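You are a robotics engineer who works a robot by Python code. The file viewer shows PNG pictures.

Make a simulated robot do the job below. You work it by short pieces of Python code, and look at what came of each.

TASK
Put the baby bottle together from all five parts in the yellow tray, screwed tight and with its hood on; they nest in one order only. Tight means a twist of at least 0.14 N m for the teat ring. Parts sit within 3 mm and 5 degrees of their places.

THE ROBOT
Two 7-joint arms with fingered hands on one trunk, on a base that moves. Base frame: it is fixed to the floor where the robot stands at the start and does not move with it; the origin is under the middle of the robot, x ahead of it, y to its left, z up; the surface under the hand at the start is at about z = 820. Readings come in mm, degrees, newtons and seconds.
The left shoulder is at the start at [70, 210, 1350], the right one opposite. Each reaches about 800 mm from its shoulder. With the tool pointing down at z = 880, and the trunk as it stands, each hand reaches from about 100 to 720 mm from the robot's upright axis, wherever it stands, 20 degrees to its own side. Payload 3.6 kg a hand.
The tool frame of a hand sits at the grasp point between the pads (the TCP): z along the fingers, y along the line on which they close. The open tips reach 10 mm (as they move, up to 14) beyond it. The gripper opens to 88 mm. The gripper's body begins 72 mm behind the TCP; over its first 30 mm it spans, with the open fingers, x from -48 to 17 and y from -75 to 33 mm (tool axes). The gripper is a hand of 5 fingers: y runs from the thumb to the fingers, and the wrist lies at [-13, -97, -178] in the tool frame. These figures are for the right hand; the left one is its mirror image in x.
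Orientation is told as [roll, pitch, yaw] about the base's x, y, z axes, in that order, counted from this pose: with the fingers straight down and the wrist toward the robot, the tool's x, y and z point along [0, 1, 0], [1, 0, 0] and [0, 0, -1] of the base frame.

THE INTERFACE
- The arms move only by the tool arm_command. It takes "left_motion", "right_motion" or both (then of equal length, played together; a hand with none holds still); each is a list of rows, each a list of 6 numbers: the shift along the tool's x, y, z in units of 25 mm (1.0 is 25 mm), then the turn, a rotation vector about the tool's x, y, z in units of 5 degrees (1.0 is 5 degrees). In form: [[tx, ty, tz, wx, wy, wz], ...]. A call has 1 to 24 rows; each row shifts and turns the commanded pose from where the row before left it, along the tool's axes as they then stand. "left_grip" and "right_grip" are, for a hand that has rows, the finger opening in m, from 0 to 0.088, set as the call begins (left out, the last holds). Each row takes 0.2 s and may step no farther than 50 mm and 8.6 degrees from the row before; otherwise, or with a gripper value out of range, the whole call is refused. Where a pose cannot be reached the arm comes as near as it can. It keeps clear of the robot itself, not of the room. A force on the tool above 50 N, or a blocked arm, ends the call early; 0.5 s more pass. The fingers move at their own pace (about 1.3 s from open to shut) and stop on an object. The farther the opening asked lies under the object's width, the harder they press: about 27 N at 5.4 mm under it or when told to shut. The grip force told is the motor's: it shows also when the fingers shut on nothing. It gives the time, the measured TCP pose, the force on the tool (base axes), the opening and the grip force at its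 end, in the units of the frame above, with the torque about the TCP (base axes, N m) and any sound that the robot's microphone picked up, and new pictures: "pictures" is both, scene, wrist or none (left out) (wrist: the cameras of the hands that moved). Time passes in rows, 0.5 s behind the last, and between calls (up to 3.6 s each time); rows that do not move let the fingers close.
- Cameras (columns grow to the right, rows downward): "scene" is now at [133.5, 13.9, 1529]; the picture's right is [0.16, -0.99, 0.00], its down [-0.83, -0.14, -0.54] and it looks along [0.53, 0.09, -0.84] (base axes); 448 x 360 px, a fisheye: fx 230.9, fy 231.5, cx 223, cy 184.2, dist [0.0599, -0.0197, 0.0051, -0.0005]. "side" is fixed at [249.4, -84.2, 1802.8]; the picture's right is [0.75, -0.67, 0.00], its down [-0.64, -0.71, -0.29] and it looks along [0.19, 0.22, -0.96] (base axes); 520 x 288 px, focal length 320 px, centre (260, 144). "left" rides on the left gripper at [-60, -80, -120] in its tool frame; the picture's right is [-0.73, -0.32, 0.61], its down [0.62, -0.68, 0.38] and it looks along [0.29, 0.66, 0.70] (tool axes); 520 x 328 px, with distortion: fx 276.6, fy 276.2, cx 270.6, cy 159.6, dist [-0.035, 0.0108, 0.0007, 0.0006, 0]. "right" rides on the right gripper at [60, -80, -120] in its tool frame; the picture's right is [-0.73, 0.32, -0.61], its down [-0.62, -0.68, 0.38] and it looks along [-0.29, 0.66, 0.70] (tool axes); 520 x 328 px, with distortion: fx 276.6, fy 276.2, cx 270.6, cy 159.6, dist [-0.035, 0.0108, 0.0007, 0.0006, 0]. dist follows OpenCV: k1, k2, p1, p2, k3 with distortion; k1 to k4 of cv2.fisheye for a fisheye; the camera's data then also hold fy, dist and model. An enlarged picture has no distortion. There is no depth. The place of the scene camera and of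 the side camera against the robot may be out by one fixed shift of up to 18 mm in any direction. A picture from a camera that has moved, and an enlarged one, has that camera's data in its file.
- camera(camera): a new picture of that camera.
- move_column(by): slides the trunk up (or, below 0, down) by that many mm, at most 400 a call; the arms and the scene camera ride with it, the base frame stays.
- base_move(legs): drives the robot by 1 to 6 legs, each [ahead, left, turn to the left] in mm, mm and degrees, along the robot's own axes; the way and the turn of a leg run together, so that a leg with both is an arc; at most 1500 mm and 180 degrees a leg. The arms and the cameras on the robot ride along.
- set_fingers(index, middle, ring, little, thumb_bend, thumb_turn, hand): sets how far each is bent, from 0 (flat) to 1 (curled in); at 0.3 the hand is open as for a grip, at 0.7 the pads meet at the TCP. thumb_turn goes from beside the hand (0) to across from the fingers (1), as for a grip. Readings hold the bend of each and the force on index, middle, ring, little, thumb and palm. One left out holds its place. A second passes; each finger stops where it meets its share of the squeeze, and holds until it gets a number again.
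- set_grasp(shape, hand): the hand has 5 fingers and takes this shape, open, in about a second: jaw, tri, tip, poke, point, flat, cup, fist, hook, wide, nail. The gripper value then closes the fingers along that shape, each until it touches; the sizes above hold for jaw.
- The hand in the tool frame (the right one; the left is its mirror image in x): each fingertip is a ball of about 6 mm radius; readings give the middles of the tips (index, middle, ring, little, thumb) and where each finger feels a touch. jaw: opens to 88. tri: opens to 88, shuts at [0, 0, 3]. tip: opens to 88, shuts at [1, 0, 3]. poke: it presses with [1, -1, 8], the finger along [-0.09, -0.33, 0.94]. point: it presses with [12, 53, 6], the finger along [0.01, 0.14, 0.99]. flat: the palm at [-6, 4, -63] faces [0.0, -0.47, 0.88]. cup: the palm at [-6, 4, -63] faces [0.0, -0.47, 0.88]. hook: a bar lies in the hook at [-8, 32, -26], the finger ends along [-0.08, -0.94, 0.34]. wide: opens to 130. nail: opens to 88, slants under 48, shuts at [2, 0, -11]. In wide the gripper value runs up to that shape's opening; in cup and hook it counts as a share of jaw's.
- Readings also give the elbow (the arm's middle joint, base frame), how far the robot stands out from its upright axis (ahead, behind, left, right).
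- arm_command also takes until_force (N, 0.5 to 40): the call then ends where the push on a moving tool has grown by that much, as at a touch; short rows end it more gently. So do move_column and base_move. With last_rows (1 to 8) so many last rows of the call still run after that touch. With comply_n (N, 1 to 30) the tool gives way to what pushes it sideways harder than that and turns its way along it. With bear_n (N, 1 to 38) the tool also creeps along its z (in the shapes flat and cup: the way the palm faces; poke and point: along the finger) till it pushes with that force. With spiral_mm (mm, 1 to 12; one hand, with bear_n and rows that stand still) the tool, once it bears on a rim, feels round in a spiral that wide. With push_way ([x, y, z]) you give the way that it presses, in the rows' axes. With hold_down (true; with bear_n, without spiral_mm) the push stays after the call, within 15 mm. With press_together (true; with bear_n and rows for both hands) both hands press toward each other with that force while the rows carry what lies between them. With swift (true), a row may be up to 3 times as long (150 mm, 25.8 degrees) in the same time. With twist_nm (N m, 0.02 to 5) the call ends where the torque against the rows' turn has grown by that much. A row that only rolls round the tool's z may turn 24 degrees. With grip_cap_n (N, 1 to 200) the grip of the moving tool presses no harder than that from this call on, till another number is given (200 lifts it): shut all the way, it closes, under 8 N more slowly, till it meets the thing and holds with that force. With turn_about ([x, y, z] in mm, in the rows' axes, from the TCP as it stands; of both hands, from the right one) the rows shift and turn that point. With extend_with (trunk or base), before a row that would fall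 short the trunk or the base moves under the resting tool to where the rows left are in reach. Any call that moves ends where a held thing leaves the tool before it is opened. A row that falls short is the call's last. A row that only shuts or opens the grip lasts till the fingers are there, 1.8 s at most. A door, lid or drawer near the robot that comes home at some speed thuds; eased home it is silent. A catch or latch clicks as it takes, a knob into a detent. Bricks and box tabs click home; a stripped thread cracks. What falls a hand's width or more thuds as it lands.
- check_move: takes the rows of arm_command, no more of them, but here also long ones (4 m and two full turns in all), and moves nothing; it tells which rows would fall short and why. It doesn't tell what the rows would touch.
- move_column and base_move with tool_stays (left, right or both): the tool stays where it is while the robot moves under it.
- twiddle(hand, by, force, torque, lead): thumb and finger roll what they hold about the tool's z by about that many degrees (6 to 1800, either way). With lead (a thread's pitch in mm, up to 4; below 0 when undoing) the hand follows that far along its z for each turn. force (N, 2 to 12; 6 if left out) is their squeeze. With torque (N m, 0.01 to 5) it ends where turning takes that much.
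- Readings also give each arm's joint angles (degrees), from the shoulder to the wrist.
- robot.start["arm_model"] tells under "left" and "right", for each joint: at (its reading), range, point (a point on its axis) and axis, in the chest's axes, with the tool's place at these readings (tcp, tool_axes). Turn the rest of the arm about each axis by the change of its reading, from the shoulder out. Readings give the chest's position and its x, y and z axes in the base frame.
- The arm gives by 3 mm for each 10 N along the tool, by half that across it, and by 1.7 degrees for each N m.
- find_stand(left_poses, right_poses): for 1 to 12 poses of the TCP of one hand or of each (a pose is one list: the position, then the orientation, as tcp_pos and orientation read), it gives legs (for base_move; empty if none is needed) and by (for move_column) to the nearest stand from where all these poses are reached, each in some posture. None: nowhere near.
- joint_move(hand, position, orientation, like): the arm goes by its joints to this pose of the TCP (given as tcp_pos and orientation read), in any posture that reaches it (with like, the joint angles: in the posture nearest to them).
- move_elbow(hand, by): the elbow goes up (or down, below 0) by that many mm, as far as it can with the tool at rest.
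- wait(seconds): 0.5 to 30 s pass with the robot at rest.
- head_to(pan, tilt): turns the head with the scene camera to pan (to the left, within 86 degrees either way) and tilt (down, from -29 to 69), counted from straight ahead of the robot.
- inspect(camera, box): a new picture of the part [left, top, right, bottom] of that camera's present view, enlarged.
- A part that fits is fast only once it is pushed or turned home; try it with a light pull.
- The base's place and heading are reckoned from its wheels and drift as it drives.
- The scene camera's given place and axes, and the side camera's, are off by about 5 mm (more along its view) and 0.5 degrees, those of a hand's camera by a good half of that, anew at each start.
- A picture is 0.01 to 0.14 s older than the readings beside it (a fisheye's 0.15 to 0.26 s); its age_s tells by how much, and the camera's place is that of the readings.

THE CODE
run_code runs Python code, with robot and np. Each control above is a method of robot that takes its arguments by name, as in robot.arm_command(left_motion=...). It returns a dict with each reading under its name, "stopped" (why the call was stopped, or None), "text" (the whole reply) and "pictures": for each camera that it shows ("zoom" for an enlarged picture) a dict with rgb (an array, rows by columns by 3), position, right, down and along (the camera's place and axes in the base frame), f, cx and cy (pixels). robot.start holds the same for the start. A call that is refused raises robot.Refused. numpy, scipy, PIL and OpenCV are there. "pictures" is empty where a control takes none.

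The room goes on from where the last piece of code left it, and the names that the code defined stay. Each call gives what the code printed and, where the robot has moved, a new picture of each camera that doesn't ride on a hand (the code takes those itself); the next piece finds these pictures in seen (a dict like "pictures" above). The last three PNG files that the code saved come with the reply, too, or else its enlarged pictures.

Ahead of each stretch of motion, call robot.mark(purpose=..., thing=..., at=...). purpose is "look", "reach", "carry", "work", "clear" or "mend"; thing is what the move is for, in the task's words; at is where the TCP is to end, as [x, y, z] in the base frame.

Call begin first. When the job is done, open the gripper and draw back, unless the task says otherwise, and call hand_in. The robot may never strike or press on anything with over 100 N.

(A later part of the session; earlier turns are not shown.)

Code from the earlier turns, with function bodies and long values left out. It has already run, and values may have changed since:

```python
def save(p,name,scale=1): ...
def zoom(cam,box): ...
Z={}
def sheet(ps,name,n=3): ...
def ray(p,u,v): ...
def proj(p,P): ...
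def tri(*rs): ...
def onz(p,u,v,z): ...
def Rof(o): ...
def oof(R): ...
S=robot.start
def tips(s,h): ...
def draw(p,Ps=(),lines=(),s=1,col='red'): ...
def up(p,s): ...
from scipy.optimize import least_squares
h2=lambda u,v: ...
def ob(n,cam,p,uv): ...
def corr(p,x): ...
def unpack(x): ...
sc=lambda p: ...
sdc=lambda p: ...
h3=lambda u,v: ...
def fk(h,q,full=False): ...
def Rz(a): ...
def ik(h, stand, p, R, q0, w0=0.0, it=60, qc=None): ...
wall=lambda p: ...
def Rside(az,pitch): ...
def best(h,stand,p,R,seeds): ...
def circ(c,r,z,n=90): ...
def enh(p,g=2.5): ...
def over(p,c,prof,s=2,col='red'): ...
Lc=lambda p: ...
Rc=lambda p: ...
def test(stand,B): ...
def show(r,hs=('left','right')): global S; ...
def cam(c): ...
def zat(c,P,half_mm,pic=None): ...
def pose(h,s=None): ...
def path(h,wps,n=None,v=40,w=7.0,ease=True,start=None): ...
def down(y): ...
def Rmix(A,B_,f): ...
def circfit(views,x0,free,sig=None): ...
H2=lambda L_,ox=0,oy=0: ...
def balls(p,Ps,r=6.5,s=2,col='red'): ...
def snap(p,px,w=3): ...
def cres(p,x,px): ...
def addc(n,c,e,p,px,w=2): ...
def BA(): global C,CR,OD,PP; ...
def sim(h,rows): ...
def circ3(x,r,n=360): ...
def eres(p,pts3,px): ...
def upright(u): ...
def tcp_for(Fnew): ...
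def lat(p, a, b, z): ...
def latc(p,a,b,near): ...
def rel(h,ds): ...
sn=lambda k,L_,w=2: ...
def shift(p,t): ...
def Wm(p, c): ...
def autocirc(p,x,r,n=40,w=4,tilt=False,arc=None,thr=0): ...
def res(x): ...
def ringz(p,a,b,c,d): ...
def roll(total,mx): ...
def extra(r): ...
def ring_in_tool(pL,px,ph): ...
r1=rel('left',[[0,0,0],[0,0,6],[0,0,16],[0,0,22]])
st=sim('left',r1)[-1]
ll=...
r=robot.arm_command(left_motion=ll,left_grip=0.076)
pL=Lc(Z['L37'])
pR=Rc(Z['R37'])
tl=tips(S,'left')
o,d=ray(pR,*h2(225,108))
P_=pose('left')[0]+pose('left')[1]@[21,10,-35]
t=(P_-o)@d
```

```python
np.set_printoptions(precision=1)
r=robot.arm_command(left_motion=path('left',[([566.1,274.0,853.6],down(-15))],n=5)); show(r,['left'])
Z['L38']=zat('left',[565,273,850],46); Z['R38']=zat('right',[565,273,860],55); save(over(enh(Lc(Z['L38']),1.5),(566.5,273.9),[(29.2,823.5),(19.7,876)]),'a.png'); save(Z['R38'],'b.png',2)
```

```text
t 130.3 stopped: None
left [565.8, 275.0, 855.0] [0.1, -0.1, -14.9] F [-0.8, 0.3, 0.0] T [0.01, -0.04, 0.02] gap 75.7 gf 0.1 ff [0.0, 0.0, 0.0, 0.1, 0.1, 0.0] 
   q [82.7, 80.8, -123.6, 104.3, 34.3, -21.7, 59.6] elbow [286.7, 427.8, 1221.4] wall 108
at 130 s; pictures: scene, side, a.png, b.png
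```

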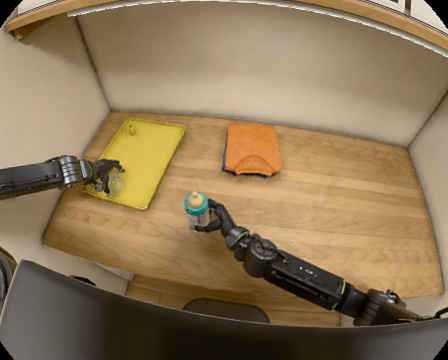

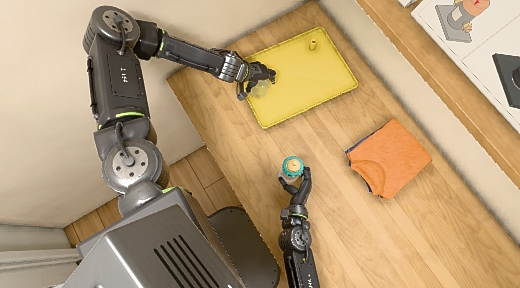

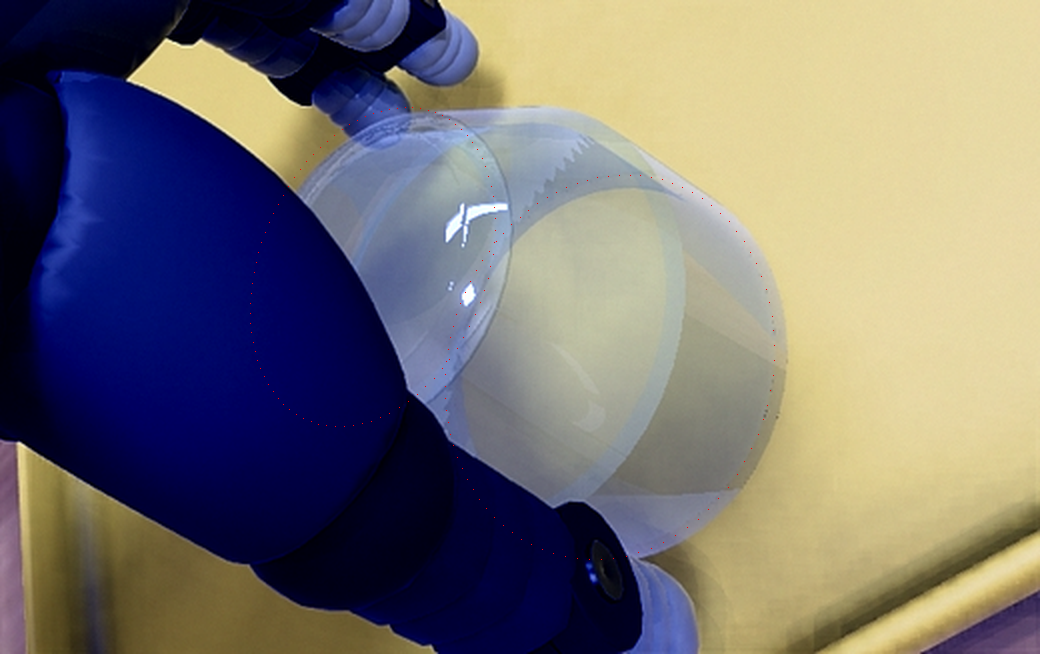

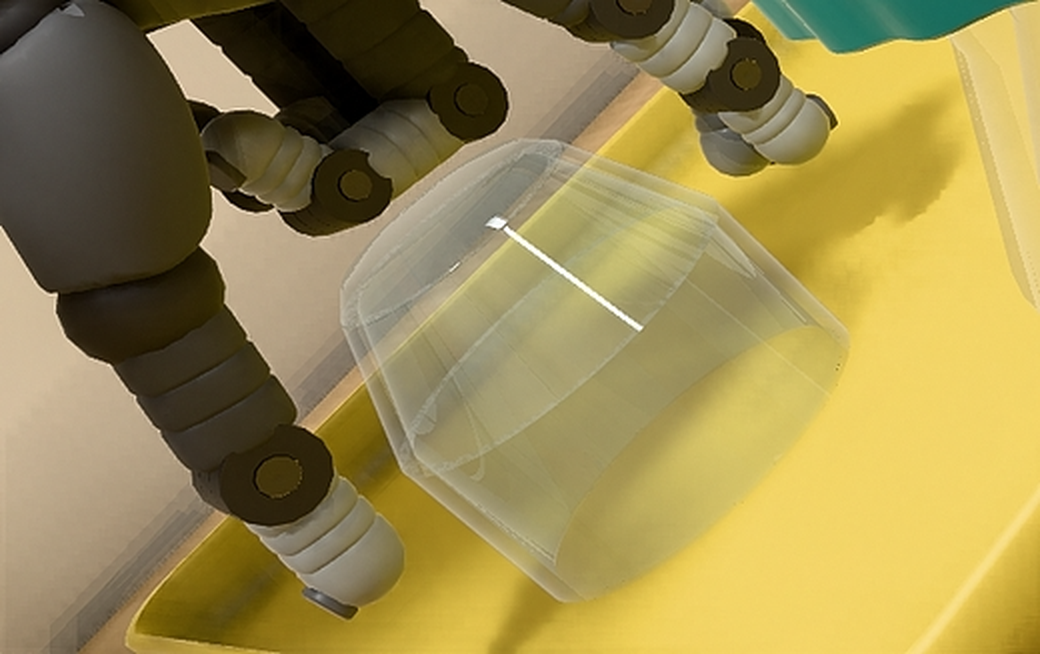

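```python
r=robot.arm_command(left_motion=rel('left',[[0.2,-2.3,-3.5]]+[[0,0,0]]*6),left_grip=0.040,grip_cap_n=18); show(r,['left']); print(r['left_fingertips'])
Z['L39']=zat('left',[565,273,850],46); Z['R39']=zat('right',[565,273,860],55); save(enh(Z['L39'],1.5),'a.png',2); save(Z['R39'],'b.png',2)
```

```text
t 131.9 stopped: None
left [566.3, 271.1, 853.0] [0.1, -0.1, -14.9] F [0.0, -1.2, 2.6] T [-0.01, 0.0, 0.01] gap 49.7 gf 18.0 ff [7.1, 9.6, 0.0, 0.1, 16.2, 0.0] 
   q [81.7, 80.3, -123.1, 104.1, 32.7, -21.6, 61.3] elbow [283.2, 425.4, 1220.5] wall 111
[[-7.5, 30.8, 3.7], [7.7, 32.5, 2.7], [20.5, -6.4, -51.7], [31.0, -6.6, -56.6], [0.0, -32.2, 3.3]]
at 132 s; pictures: scene, side, a.png, b.png
```

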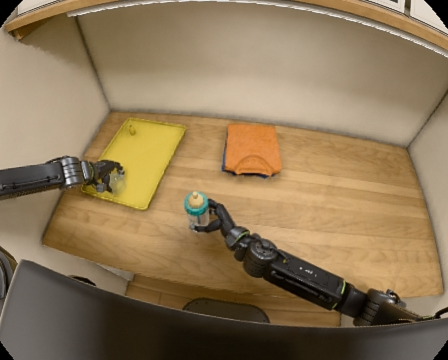

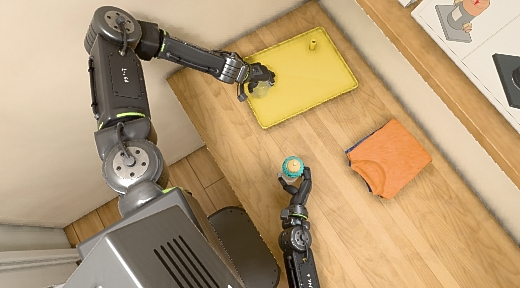

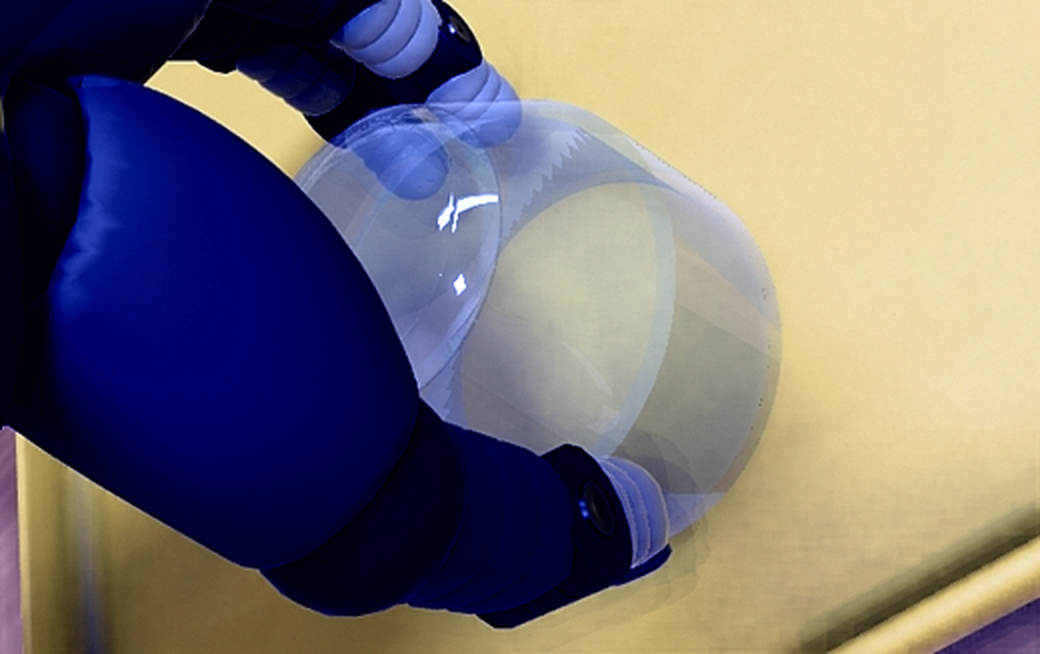

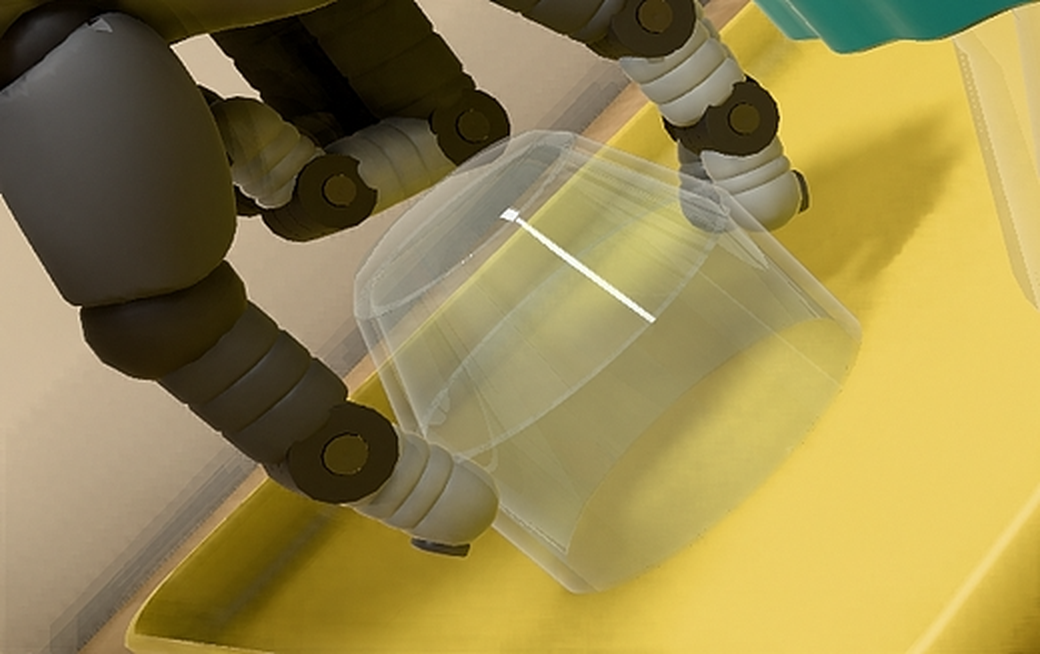

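```python
robot.mark(purpose='carry',thing='hood',at=[442,1,979])
r1=rel('left',[[0,0,5],[0,0,12]]); st=sim('left',r1)[-1]
ll=r1+path('left',[([555,245,930],down(-22)),([495,95,1030],down(-60)),([448,10,1040],down(-77)),([441.5,0.5,1028],down(-78)),([441.5,0.5,994],down(-78))],n=22,start=st)
ck=robot.check_move(left_motion=ll)['text']; print(ck[:100]); print([np.round(p) for p,_ in sim('left',ll)][-9:])
if ck.startswith('every'):
    r=robot.arm_command(left_motion=ll); show(r); print(r['left_fingertips'])
    Z['R40']=zoom('right',[40,0,310,180]); Z['L40']=zat('left',[442,2,970],46); Z['sc40']=zat('scene',[442,2,965],50); save(Z['R40'],'a.png',2); save(Z['L40'],'b.png',2); save(Z['sc40'],'c.png',2)
```

```text
every row is in reach
left fingertips at the last pose, as now bent (base frame): [[442.0, -31.0, 98
[array([ 496.,   98., 1029.]), array([ 488.,   80., 1033.]), array([ 477.,   60., 1036.]), array([ 466.,   40., 1038.]), array([ 455.,   21., 1040.]), array([ 445.,    6., 1038.]), array([ 442.,    1., 1019.]), array([ 442.,    1., 1003.]), array([442.,   1., 994.])]
t 137.2 stopped: None
left [441.6, 0.0, 991.1] [0.2, 0.2, -77.8] F [0.5, -0.8, 0.0] T [0.01, -0.02, 0.03] gap 48.8 gf 18.3 ff [6.4, 9.3, 0.0, 0.0, 15.9, 0.1] 
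   q [92.9, 62.9, -111.3, 134.7, 72.0, -39.4, 8.6] elbow [370.2, 369.9, 1245.6] wall 151
right [442.0, 7.8, 875.1] [71.9, -1.4, -10.4] F [-0.1, 0.6, 2.4] T [-0.05, 0.01, 0.01] gap 45.4 gf 11.2 ff [5.2, 3.3, 1.6, 2.6, 12.2, 0.0] 
   q [14.7, 24.0, -69.9, 102.2, -40.1, -18.6, 142.6] elbow [150.6, -381.5, 970.2] 
[[-7.6, 31.3, 4.6], [7.3, 31.7, 3.3], [20.9, -3.7, -55.4], [30.9, -3.8, -59.3], [-1.1, -32.1, 2.8]]
at 137 s; pictures: scene, side, a.png, b.png, c.png
```

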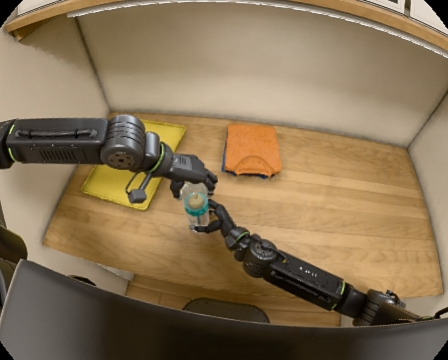

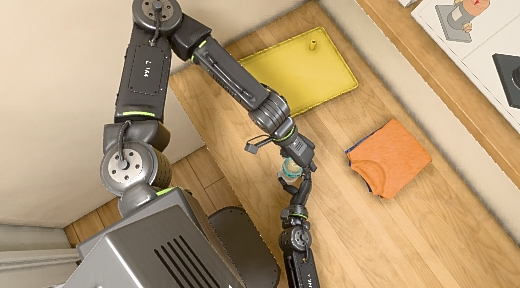

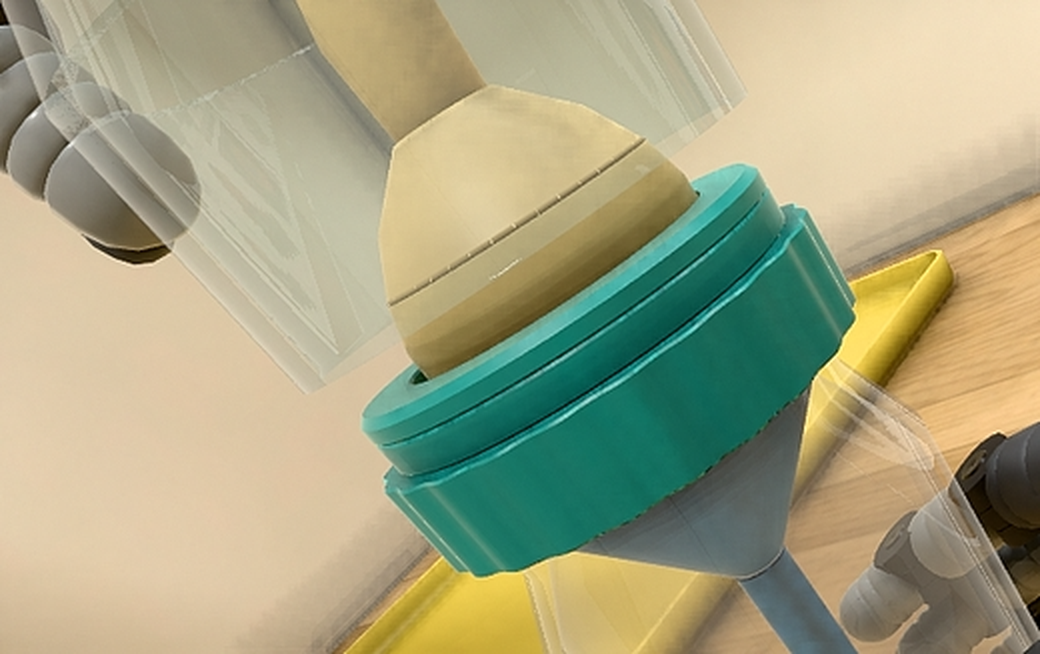

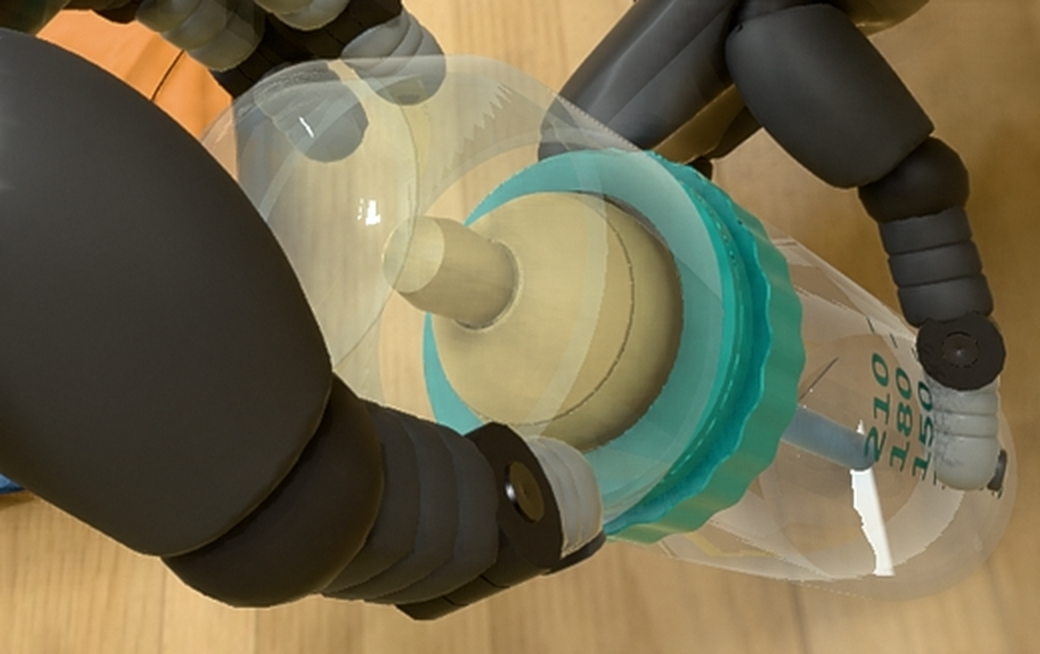

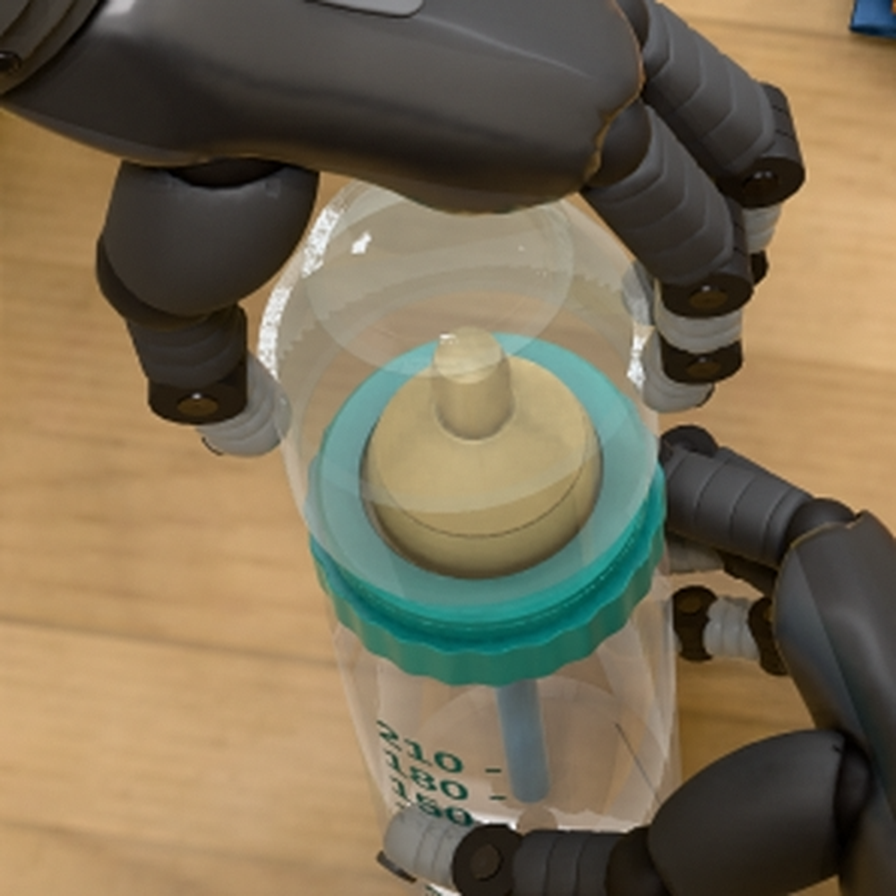

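```python
np.set_printoptions(precision=2)
pR=Rc(Z['R40']); pL=Lc(Z['L40']); pS=sc(Z['sc40'])
E={('hb','R'):sn('R40',[(312,391),(350,372),(385,351),(450,312),(520,268),(600,213),(650,174),(700,135),(735,106)],1),
   ('hb','L'):sn('L40',[(680,187),(712,245),(725,310),(716,380),(685,445),(640,497)],1),
   ('hb','S'):sn('sc40',[(335,570),(385,603),(470,619),(560,594),(620,545),(655,480)],1),
   ('hk','L'):sn('L40',[(580,140),(603,205),(605,275),(585,350),(555,405)],1),
   ('hk','S'):sn('sc40',[(390,505),(450,513),(520,499),(580,466)],1),
   ('rh','L'):sn('L40',[(640,222),(675,265),(684,320),(668,380),(635,423),(600,447)],1),
   ('rh','S'):sn('sc40',[(362,490),(385,540),(440,575),(500,575),(560,548),(597,500),(602,460)],1),
   ('ro','L'):sn('L40',[(470,218),(510,178),(560,154),(424,360),(432,410)],1),
   ('ro','S'):sn('sc40',[(330,425),(370,372),(420,344),(530,336),(590,365),(630,410)],1),
   ('rg','R'):sn('R40',[(385,447),(440,427),(520,380),(600,327),(680,268),(740,217)],1)}
def res(x):
    cams_={'R':pR,'L':shift(pL,x[10:13]),'S':shift(pS,x[13:16])}
    rh,nb=circ3(x[:5],19.08); hb,n=circ3(x[5:10],x[16])
    G_={'rh':rh,'ro':circ3(np.r_[x[:3]-nb*0.8,x[3:5]],26.05)[0],'rg':circ3(np.r_[x[:3]-nb*x[18],x[3:5]],26.05)[0],'hb':hb,'hk':hb+n*x[17]}
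    r=[eres(cams_[c],G_[g],px)/0.15 for (g,c),px in E.items()]
    for c_,rad,ends in ((hb.mean(0),x[16],((305,393),(747,93))),(x[:3]-nb*0.8,26.05,((362,422),(752,167)))):
        o,d,_=lat(pR,*ends,0); e=np.cross(c_-o,d); r.append(e/0.2)
    return np.r_[np.concatenate(r),x[10:16]/3,(x[16]-28.9)/.3,(x[17]-32)/1.5,(x[18]-2.8)/.7]
s=least_squares(res,[441,0,956,0,0,441,0,963,0,0,0,0,0,0,0,0,28.9,32,2.8],loss='soft_l1'); x=s.x
print('ring',x[:5],'hood',x[5:10],'camL',x[10:13],'camS',x[13:16],'dims',x[16:],'rms',np.std(s.fun)*.15); print(np.sqrt(np.diag(np.linalg.inv(s.jac.T@s.jac))))
print(latc(pR,(305,393),(747,93),[442,0,963]),latc(pR,(362,422),(752,167),[442,0,956]),latc(pR,(386,477),(801,205),[442,0,950]))
```

```text
ring [440.48  -0.58 957.68   0.13  -0.48] hood [442.3    0.13 962.55   0.86   0.57] camL [-0.89  0.41  3.66] camS [ 1.79  0.26 -5.2 ] dims [29.   31.3   2.71] rms 0.273363348233321
[1.2  0.9  0.26 0.42 0.31 1.23 0.92 0.13 0.29 0.15 1.2  0.94 0.66 1.52 0.92 1.72 0.18 0.34 0.29]
(array([442.1 ,  -0.14, 962.71]), np.float64(28.502024050611464)) (array([441.69,   0.43, 956.58]), np.float64(25.6426902225827)) (array([441.84,   0.23, 950.24]), np.float64(27.949792366759553))
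at 137 s; pictures: none, as the robot has not moved
```

```python
np.set_printoptions(precision=1)
r=robot.arm_command(left_motion=rel('left',[[-1.6,-0.7,-2.5],[0,0,-2.5],[0,0,-2],[0,0,-2],[0,0,-2],[0,0,-2],[0,0,-1.5]]),until_force=6); show(r); extra(r)
Z['R41']=zoom('right',[40,0,310,180]); Z['L41']=zat('left',[442,2,965],46); save(Z['R41'],'a.png',2); save(Z['L41'],'b.png',2)
```

```text
t 139.3 stopped: None
left [439.4, -1.1, 978.1] [0.2, 0.3, -77.8] F [-1.9, 0.7, 5.8] T [0.14, -0.02, -0.01] gap 48.7 gf 18.0 ff [6.3, 9.2, 0.0, 0.0, 17.0, 0.0] 
   q [90.9, 62.2, -111.7, 133.9, 69.2, -38.4, 9.6] elbow [369.7, 365.9, 1243.5] wall 155
right [442.1, 7.9, 875.2] [71.9, -1.5, -10.4] F [1.3, -0.3, 1.6] T [-0.03, -0.02, 0.02] gap 44.6 gf 13.7 ff [7.4, 4.2, 2.1, 2.9, 14.2, 0.0] 
   q [14.8, 23.9, -69.9, 102.1, -40.0, -18.5, 142.6] elbow [150.6, -381.5, 970.2] 
["left joints allow a turn about the tool's z of: [190.0, -40.0]", 'heard: snap']
at 139 s; pictures: scene, side, a.png, b.png
```

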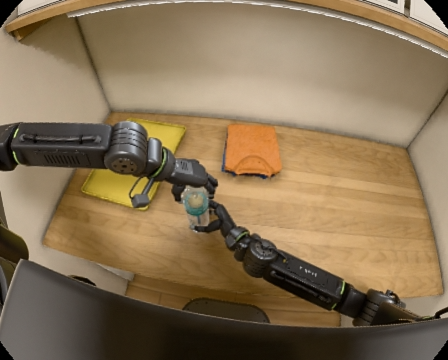

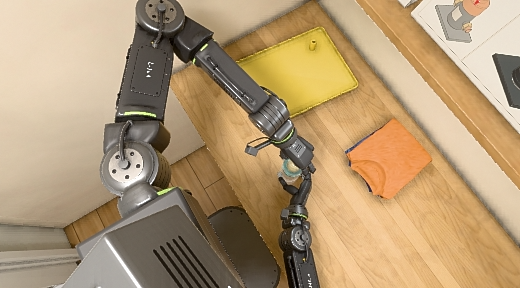

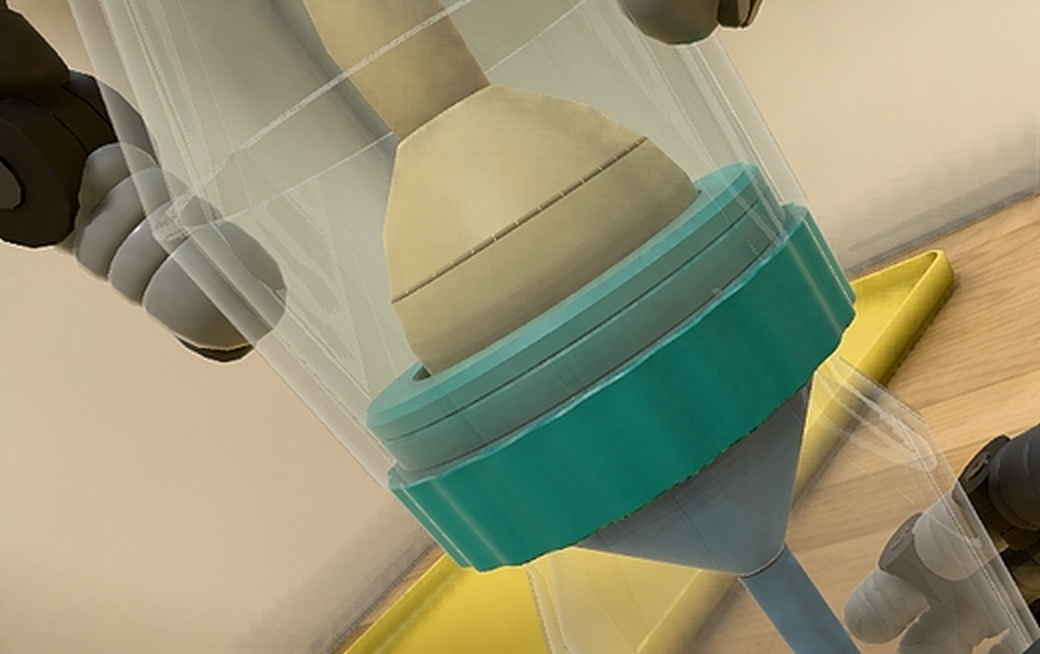

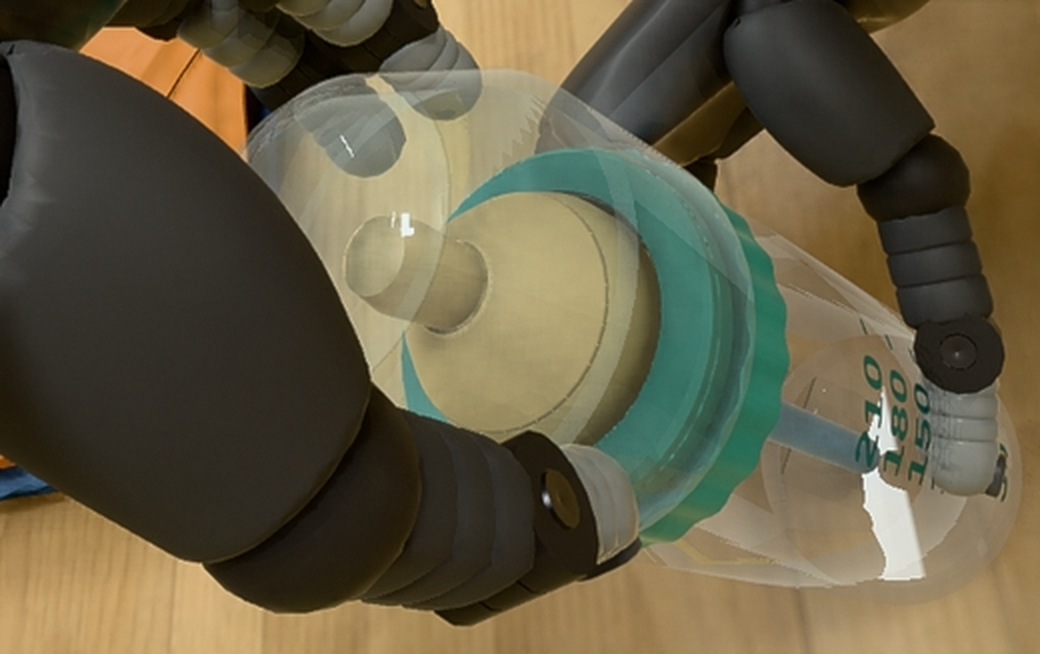

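```python
robot.mark(purpose='work',thing='hood',at=[439.4,-1.1,981])
r=robot.arm_command(left_motion=rel('left',[[0.4,0,1.6],[0.2,0,1.0],[0,0,0.7]]+[[0,0,0]]*3)); show(r); extra(r); print([l for l in r['text'].split('\n') if 'mean' in l])
Z['R42']=zoom('right',[40,0,310,180]); save(Z['R42'],'a.png',2)
```

```text
t 141.0 stopped: None
left [440.2, -1.1, 979.5] [0.0, 0.5, -77.8] F [-2.1, 0.5, -2.2] T [0.08, 0.05, 0.0] gap 48.8 gf 17.8 ff [6.3, 9.3, 0.0, 0.0, 16.5, 0.0] 
   q [91.1, 62.2, -111.6, 133.8, 69.8, -38.5, 9.2] elbow [370.8, 370.9, 1246.9] wall 150
right [441.5, 9.5, 876.1] [71.9, -1.2, -10.6] F [2.3, 0.6, 2.0] T [-0.06, 0.03, -0.01] gap 45.1 gf 11.7 ff [6.8, 3.9, 2.1, 3.0, 13.2, 0.0] 
   q [14.9, 24.0, -70.1, 102.3, -39.8, -18.8, 142.6] elbow [150.6, -381.5, 970.2] 
["left joints allow a turn about the tool's z of: [190.0, -40.0]"]
['left_mean force: [-1.57, 0.5, -1.67]', 'right_mean force: [1.41, -0.03, 1.5]']
at 141 s; pictures: scene, side, a.png
```

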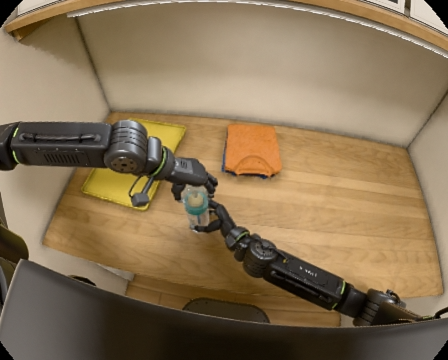

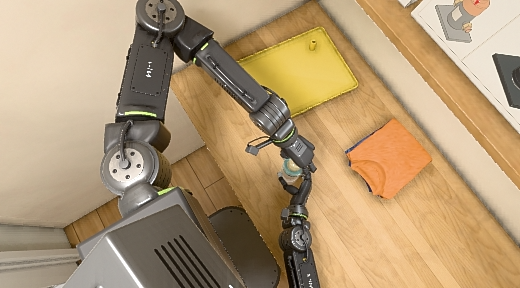

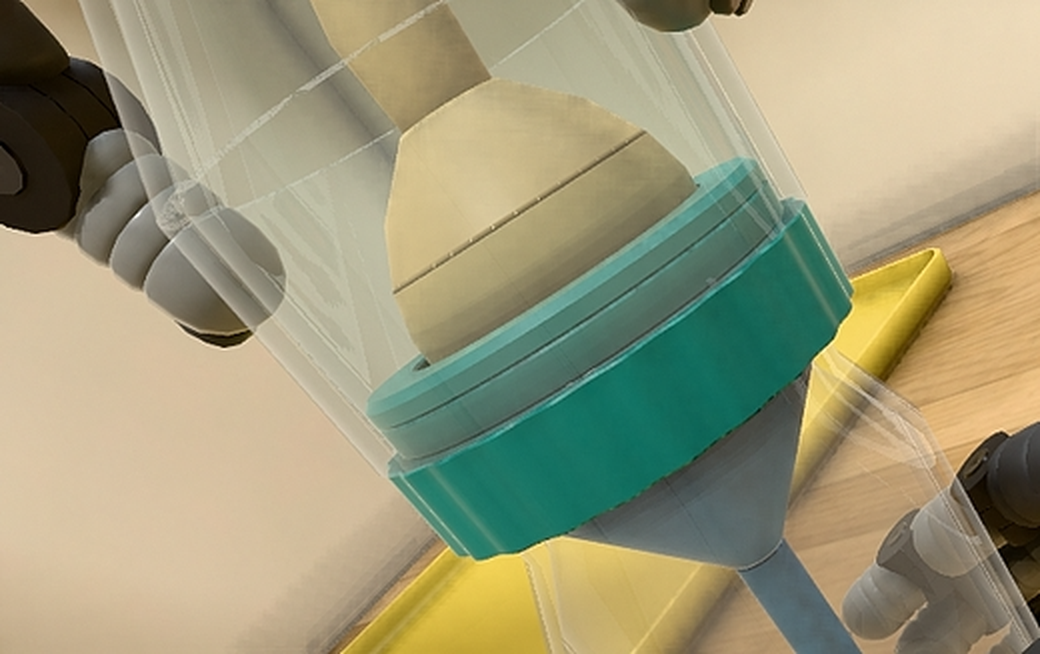

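```python
robot.mark(purpose='clear',thing='hood',at=[480,170,1070])
p0,Rl=pose('left')
r1=rel('left',[[0,0,0],[0,0,6],[0,0,16],[0,0,22]]); st=sim('left',r1)[-1]
ll=r1+path('left',[([446,14,1048],down(-77)),([490,170,1075],down(-55))],n=8,start=st)
ck=robot.check_move(left_motion=ll)['text']; print(ck[:100])
if ck.startswith('every'):
    r=robot.arm_command(left_motion=ll,left_grip=0.085); show(r); extra(r)
    Z['R43']=zoom('right',[40,0,310,180]); save(Z['R43'],'a.png',2); save(cam('right'),'b.png',2); Z['sc43']=zat('scene',[442,2,920],80); save(Z['sc43'],'c.png',2)
```

```text
every row is in reach
left fingertips at the last pose, as now bent (base frame): [[502.0, 141.0, 10
t 145.1 stopped: None
left [490.5, 171.4, 1073.2] [0.0, -0.4, -55.1] F [-0.1, -0.5, -0.2] T [0.0, 0.02, -0.01] gap 85.8 gf 0.1 ff [0.0, 0.1, 0.1, 0.0, 0.1, 0.1] 
   q [100.5, 94.9, -99.5, 130.5, 96.6, -54.3, -11.3] elbow [219.5, 450.0, 1248.5] wall 97
right [441.1, 9.6, 876.1] [72.0, -1.3, -10.3] F [-0.1, 0.4, 0.6] T [-0.08, -0.04, -0.05] gap 45.4 gf 12.0 ff [5.1, 3.3, 1.7, 2.7, 12.6, 0.0] 
   q [14.7, 24.0, -69.9, 102.2, -40.0, -18.6, 142.6] elbow [150.6, -381.5, 970.2] 
["left joints allow a turn about the tool's z of: [80.0, -40.0]"]
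at 145 s; pictures: scene, side, a.png, b.png, c.png
```

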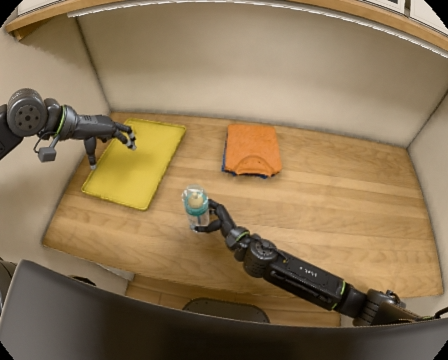

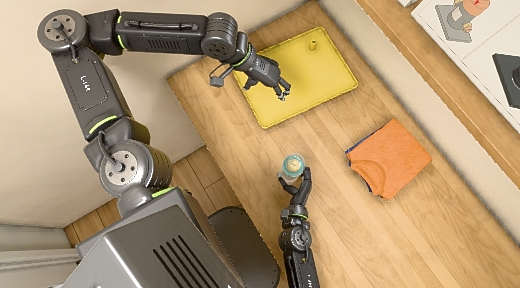

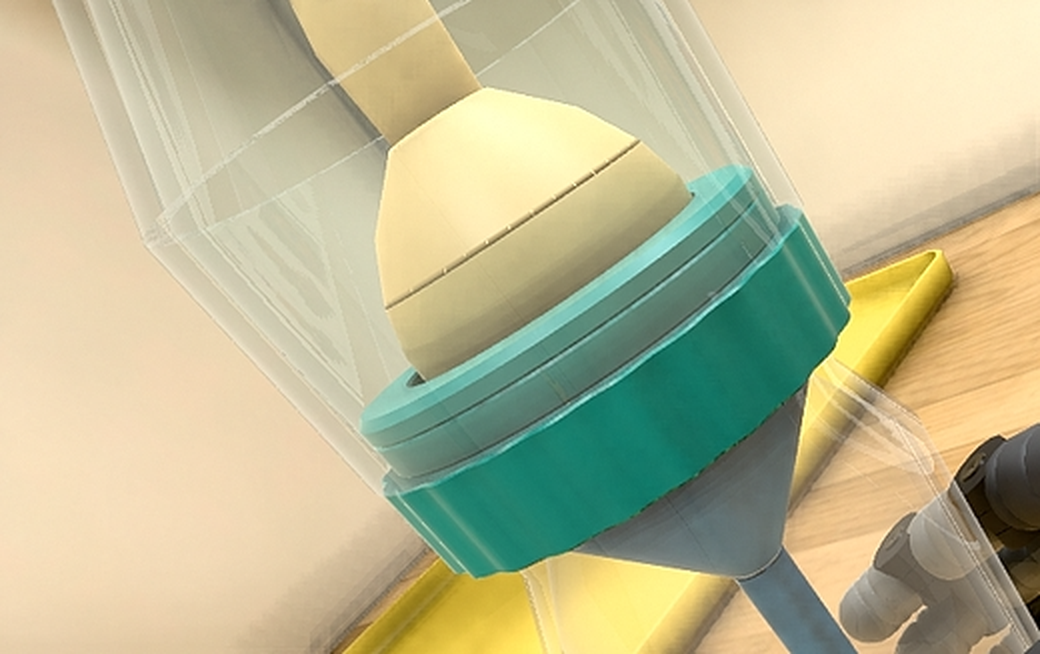

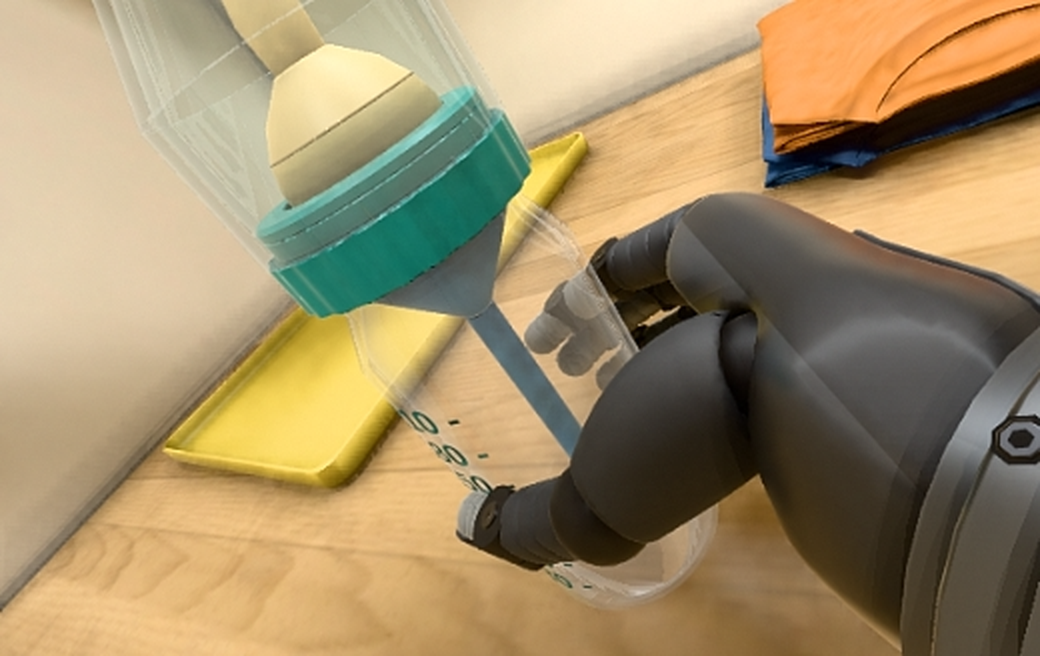

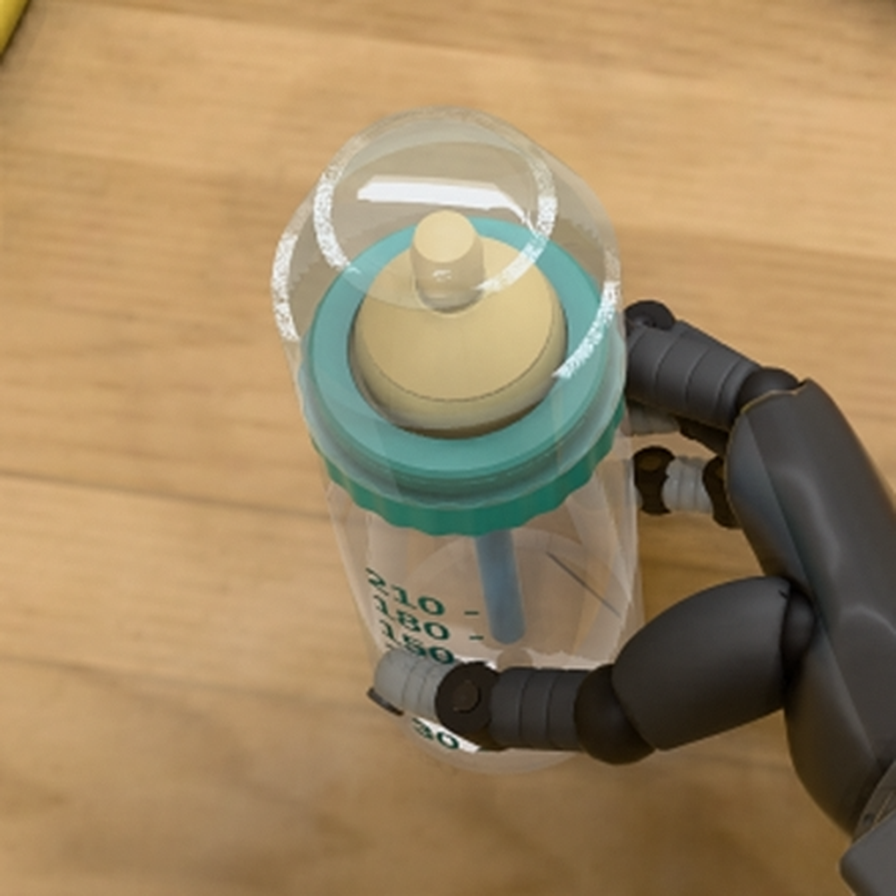

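```python
pr,Rr=pose('right'); z=Rr[:,2]
end=pr-z*135+[15,0,25]
robot.mark(purpose='clear',thing='bottle',at=[float(v) for v in end])
rr=[[0]*6]+path('right',[(pr-z*60,Rr),(end,Rr)],n=9)
ck=robot.check_move(right_motion=rr)['text']; print(ck[:200])
if ck.startswith('every'):
    r=robot.arm_command(right_motion=rr,right_grip=0.088); show(r); extra(r)
    save(zat('right',[442,2,920],100),'a.png',2); save(zat('scene',[442,2,920],80),'b.png',2); save(zat('side',[442,2,930],60),'c.png',2)
```

```text
every row is in reach
right fingertips at the last pose, as now bent (base frame): [[463.0, -117.0, 947.0], [463.0, -122.0, 934.0], [464.0, -130.0, 921.0], [458.0, -143.0, 912.0], [404.0, -110.0, 941.
t 148.9 stopped: None
left [490.5, 171.2, 1073.5] [0.1, -0.4, -55.1] F [0.3, 0.0, -0.9] T [0.01, 0.04, -0.01] gap 85.8 gf 0.1 ff [0.0, 0.0, 0.0, 0.0, 0.0, 0.0] 
   q [100.6, 95.0, -99.4, 130.5, 96.8, -54.6, -11.3] elbow [223.2, 448.1, 1247.5] wall 98
right [432.8, -115.2, 943.0] [72.1, -1.3, -10.2] F [0.0, -0.2, 0.4] T [-0.01, -0.03, 0.02] gap 86.0 gf 0.0 ff [0.0, 0.0, 0.1, 0.0, 0.0, 0.1] 
   q [18.7, 49.3, -66.0, 121.6, -28.8, -15.5, 145.4] elbow [126.5, -491.5, 1047.0] 
["right joints allow a turn about the tool's z of: [190.0, -360.0]"]
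at 149 s; pictures: scene, side, a.png, b.png, c.png
```

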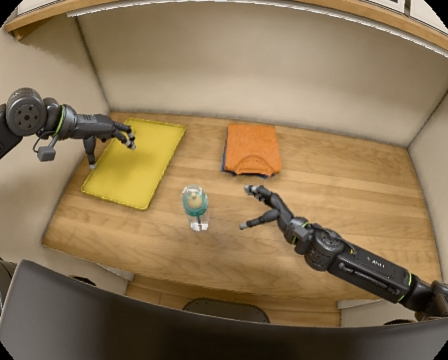

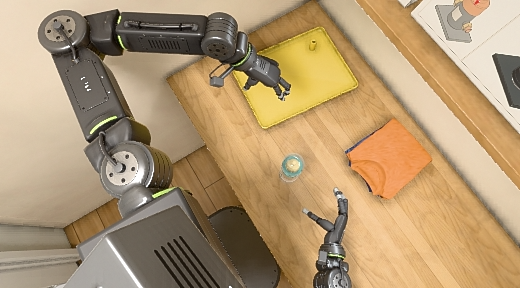

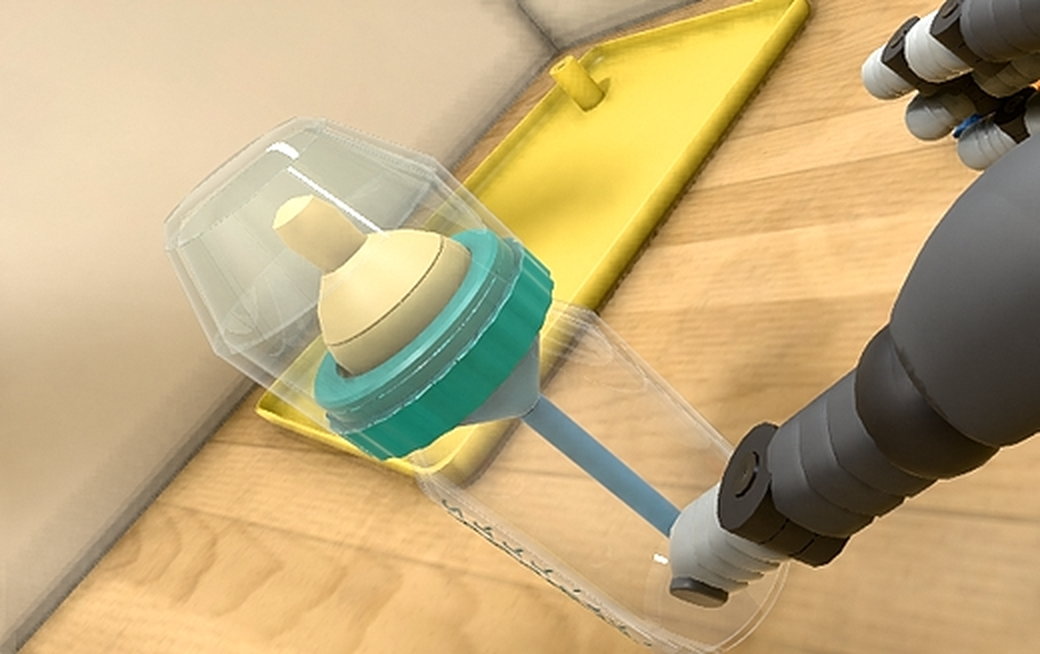

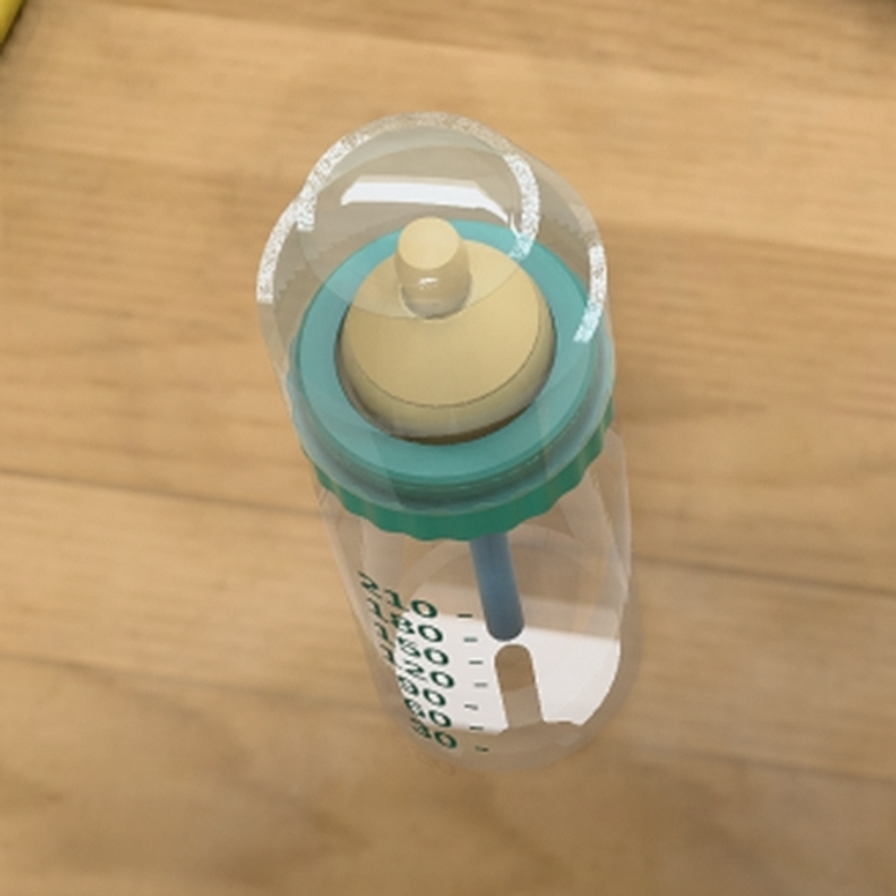

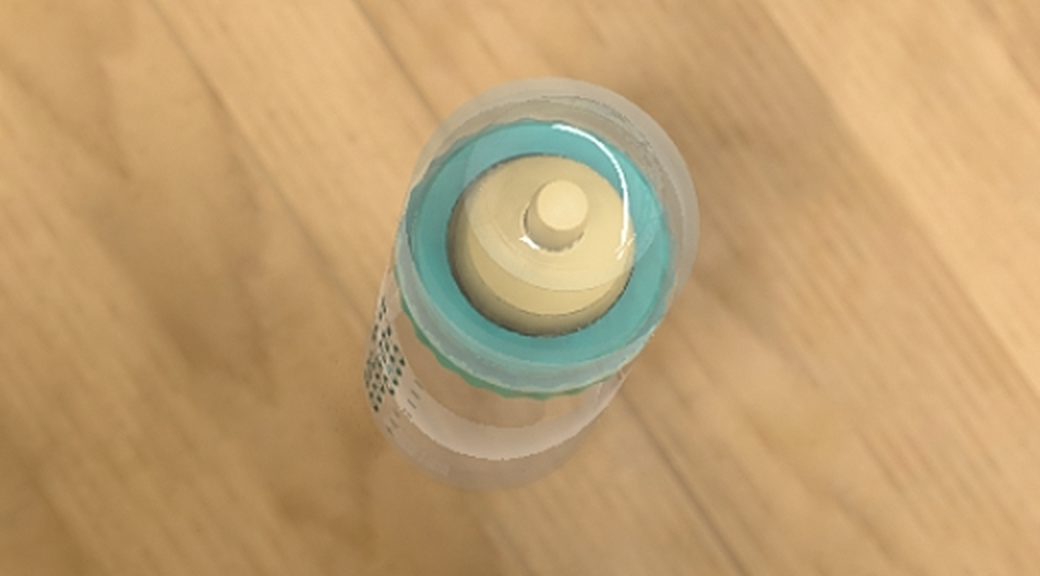

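Request:
hand_in()

```text
Handed in.
```

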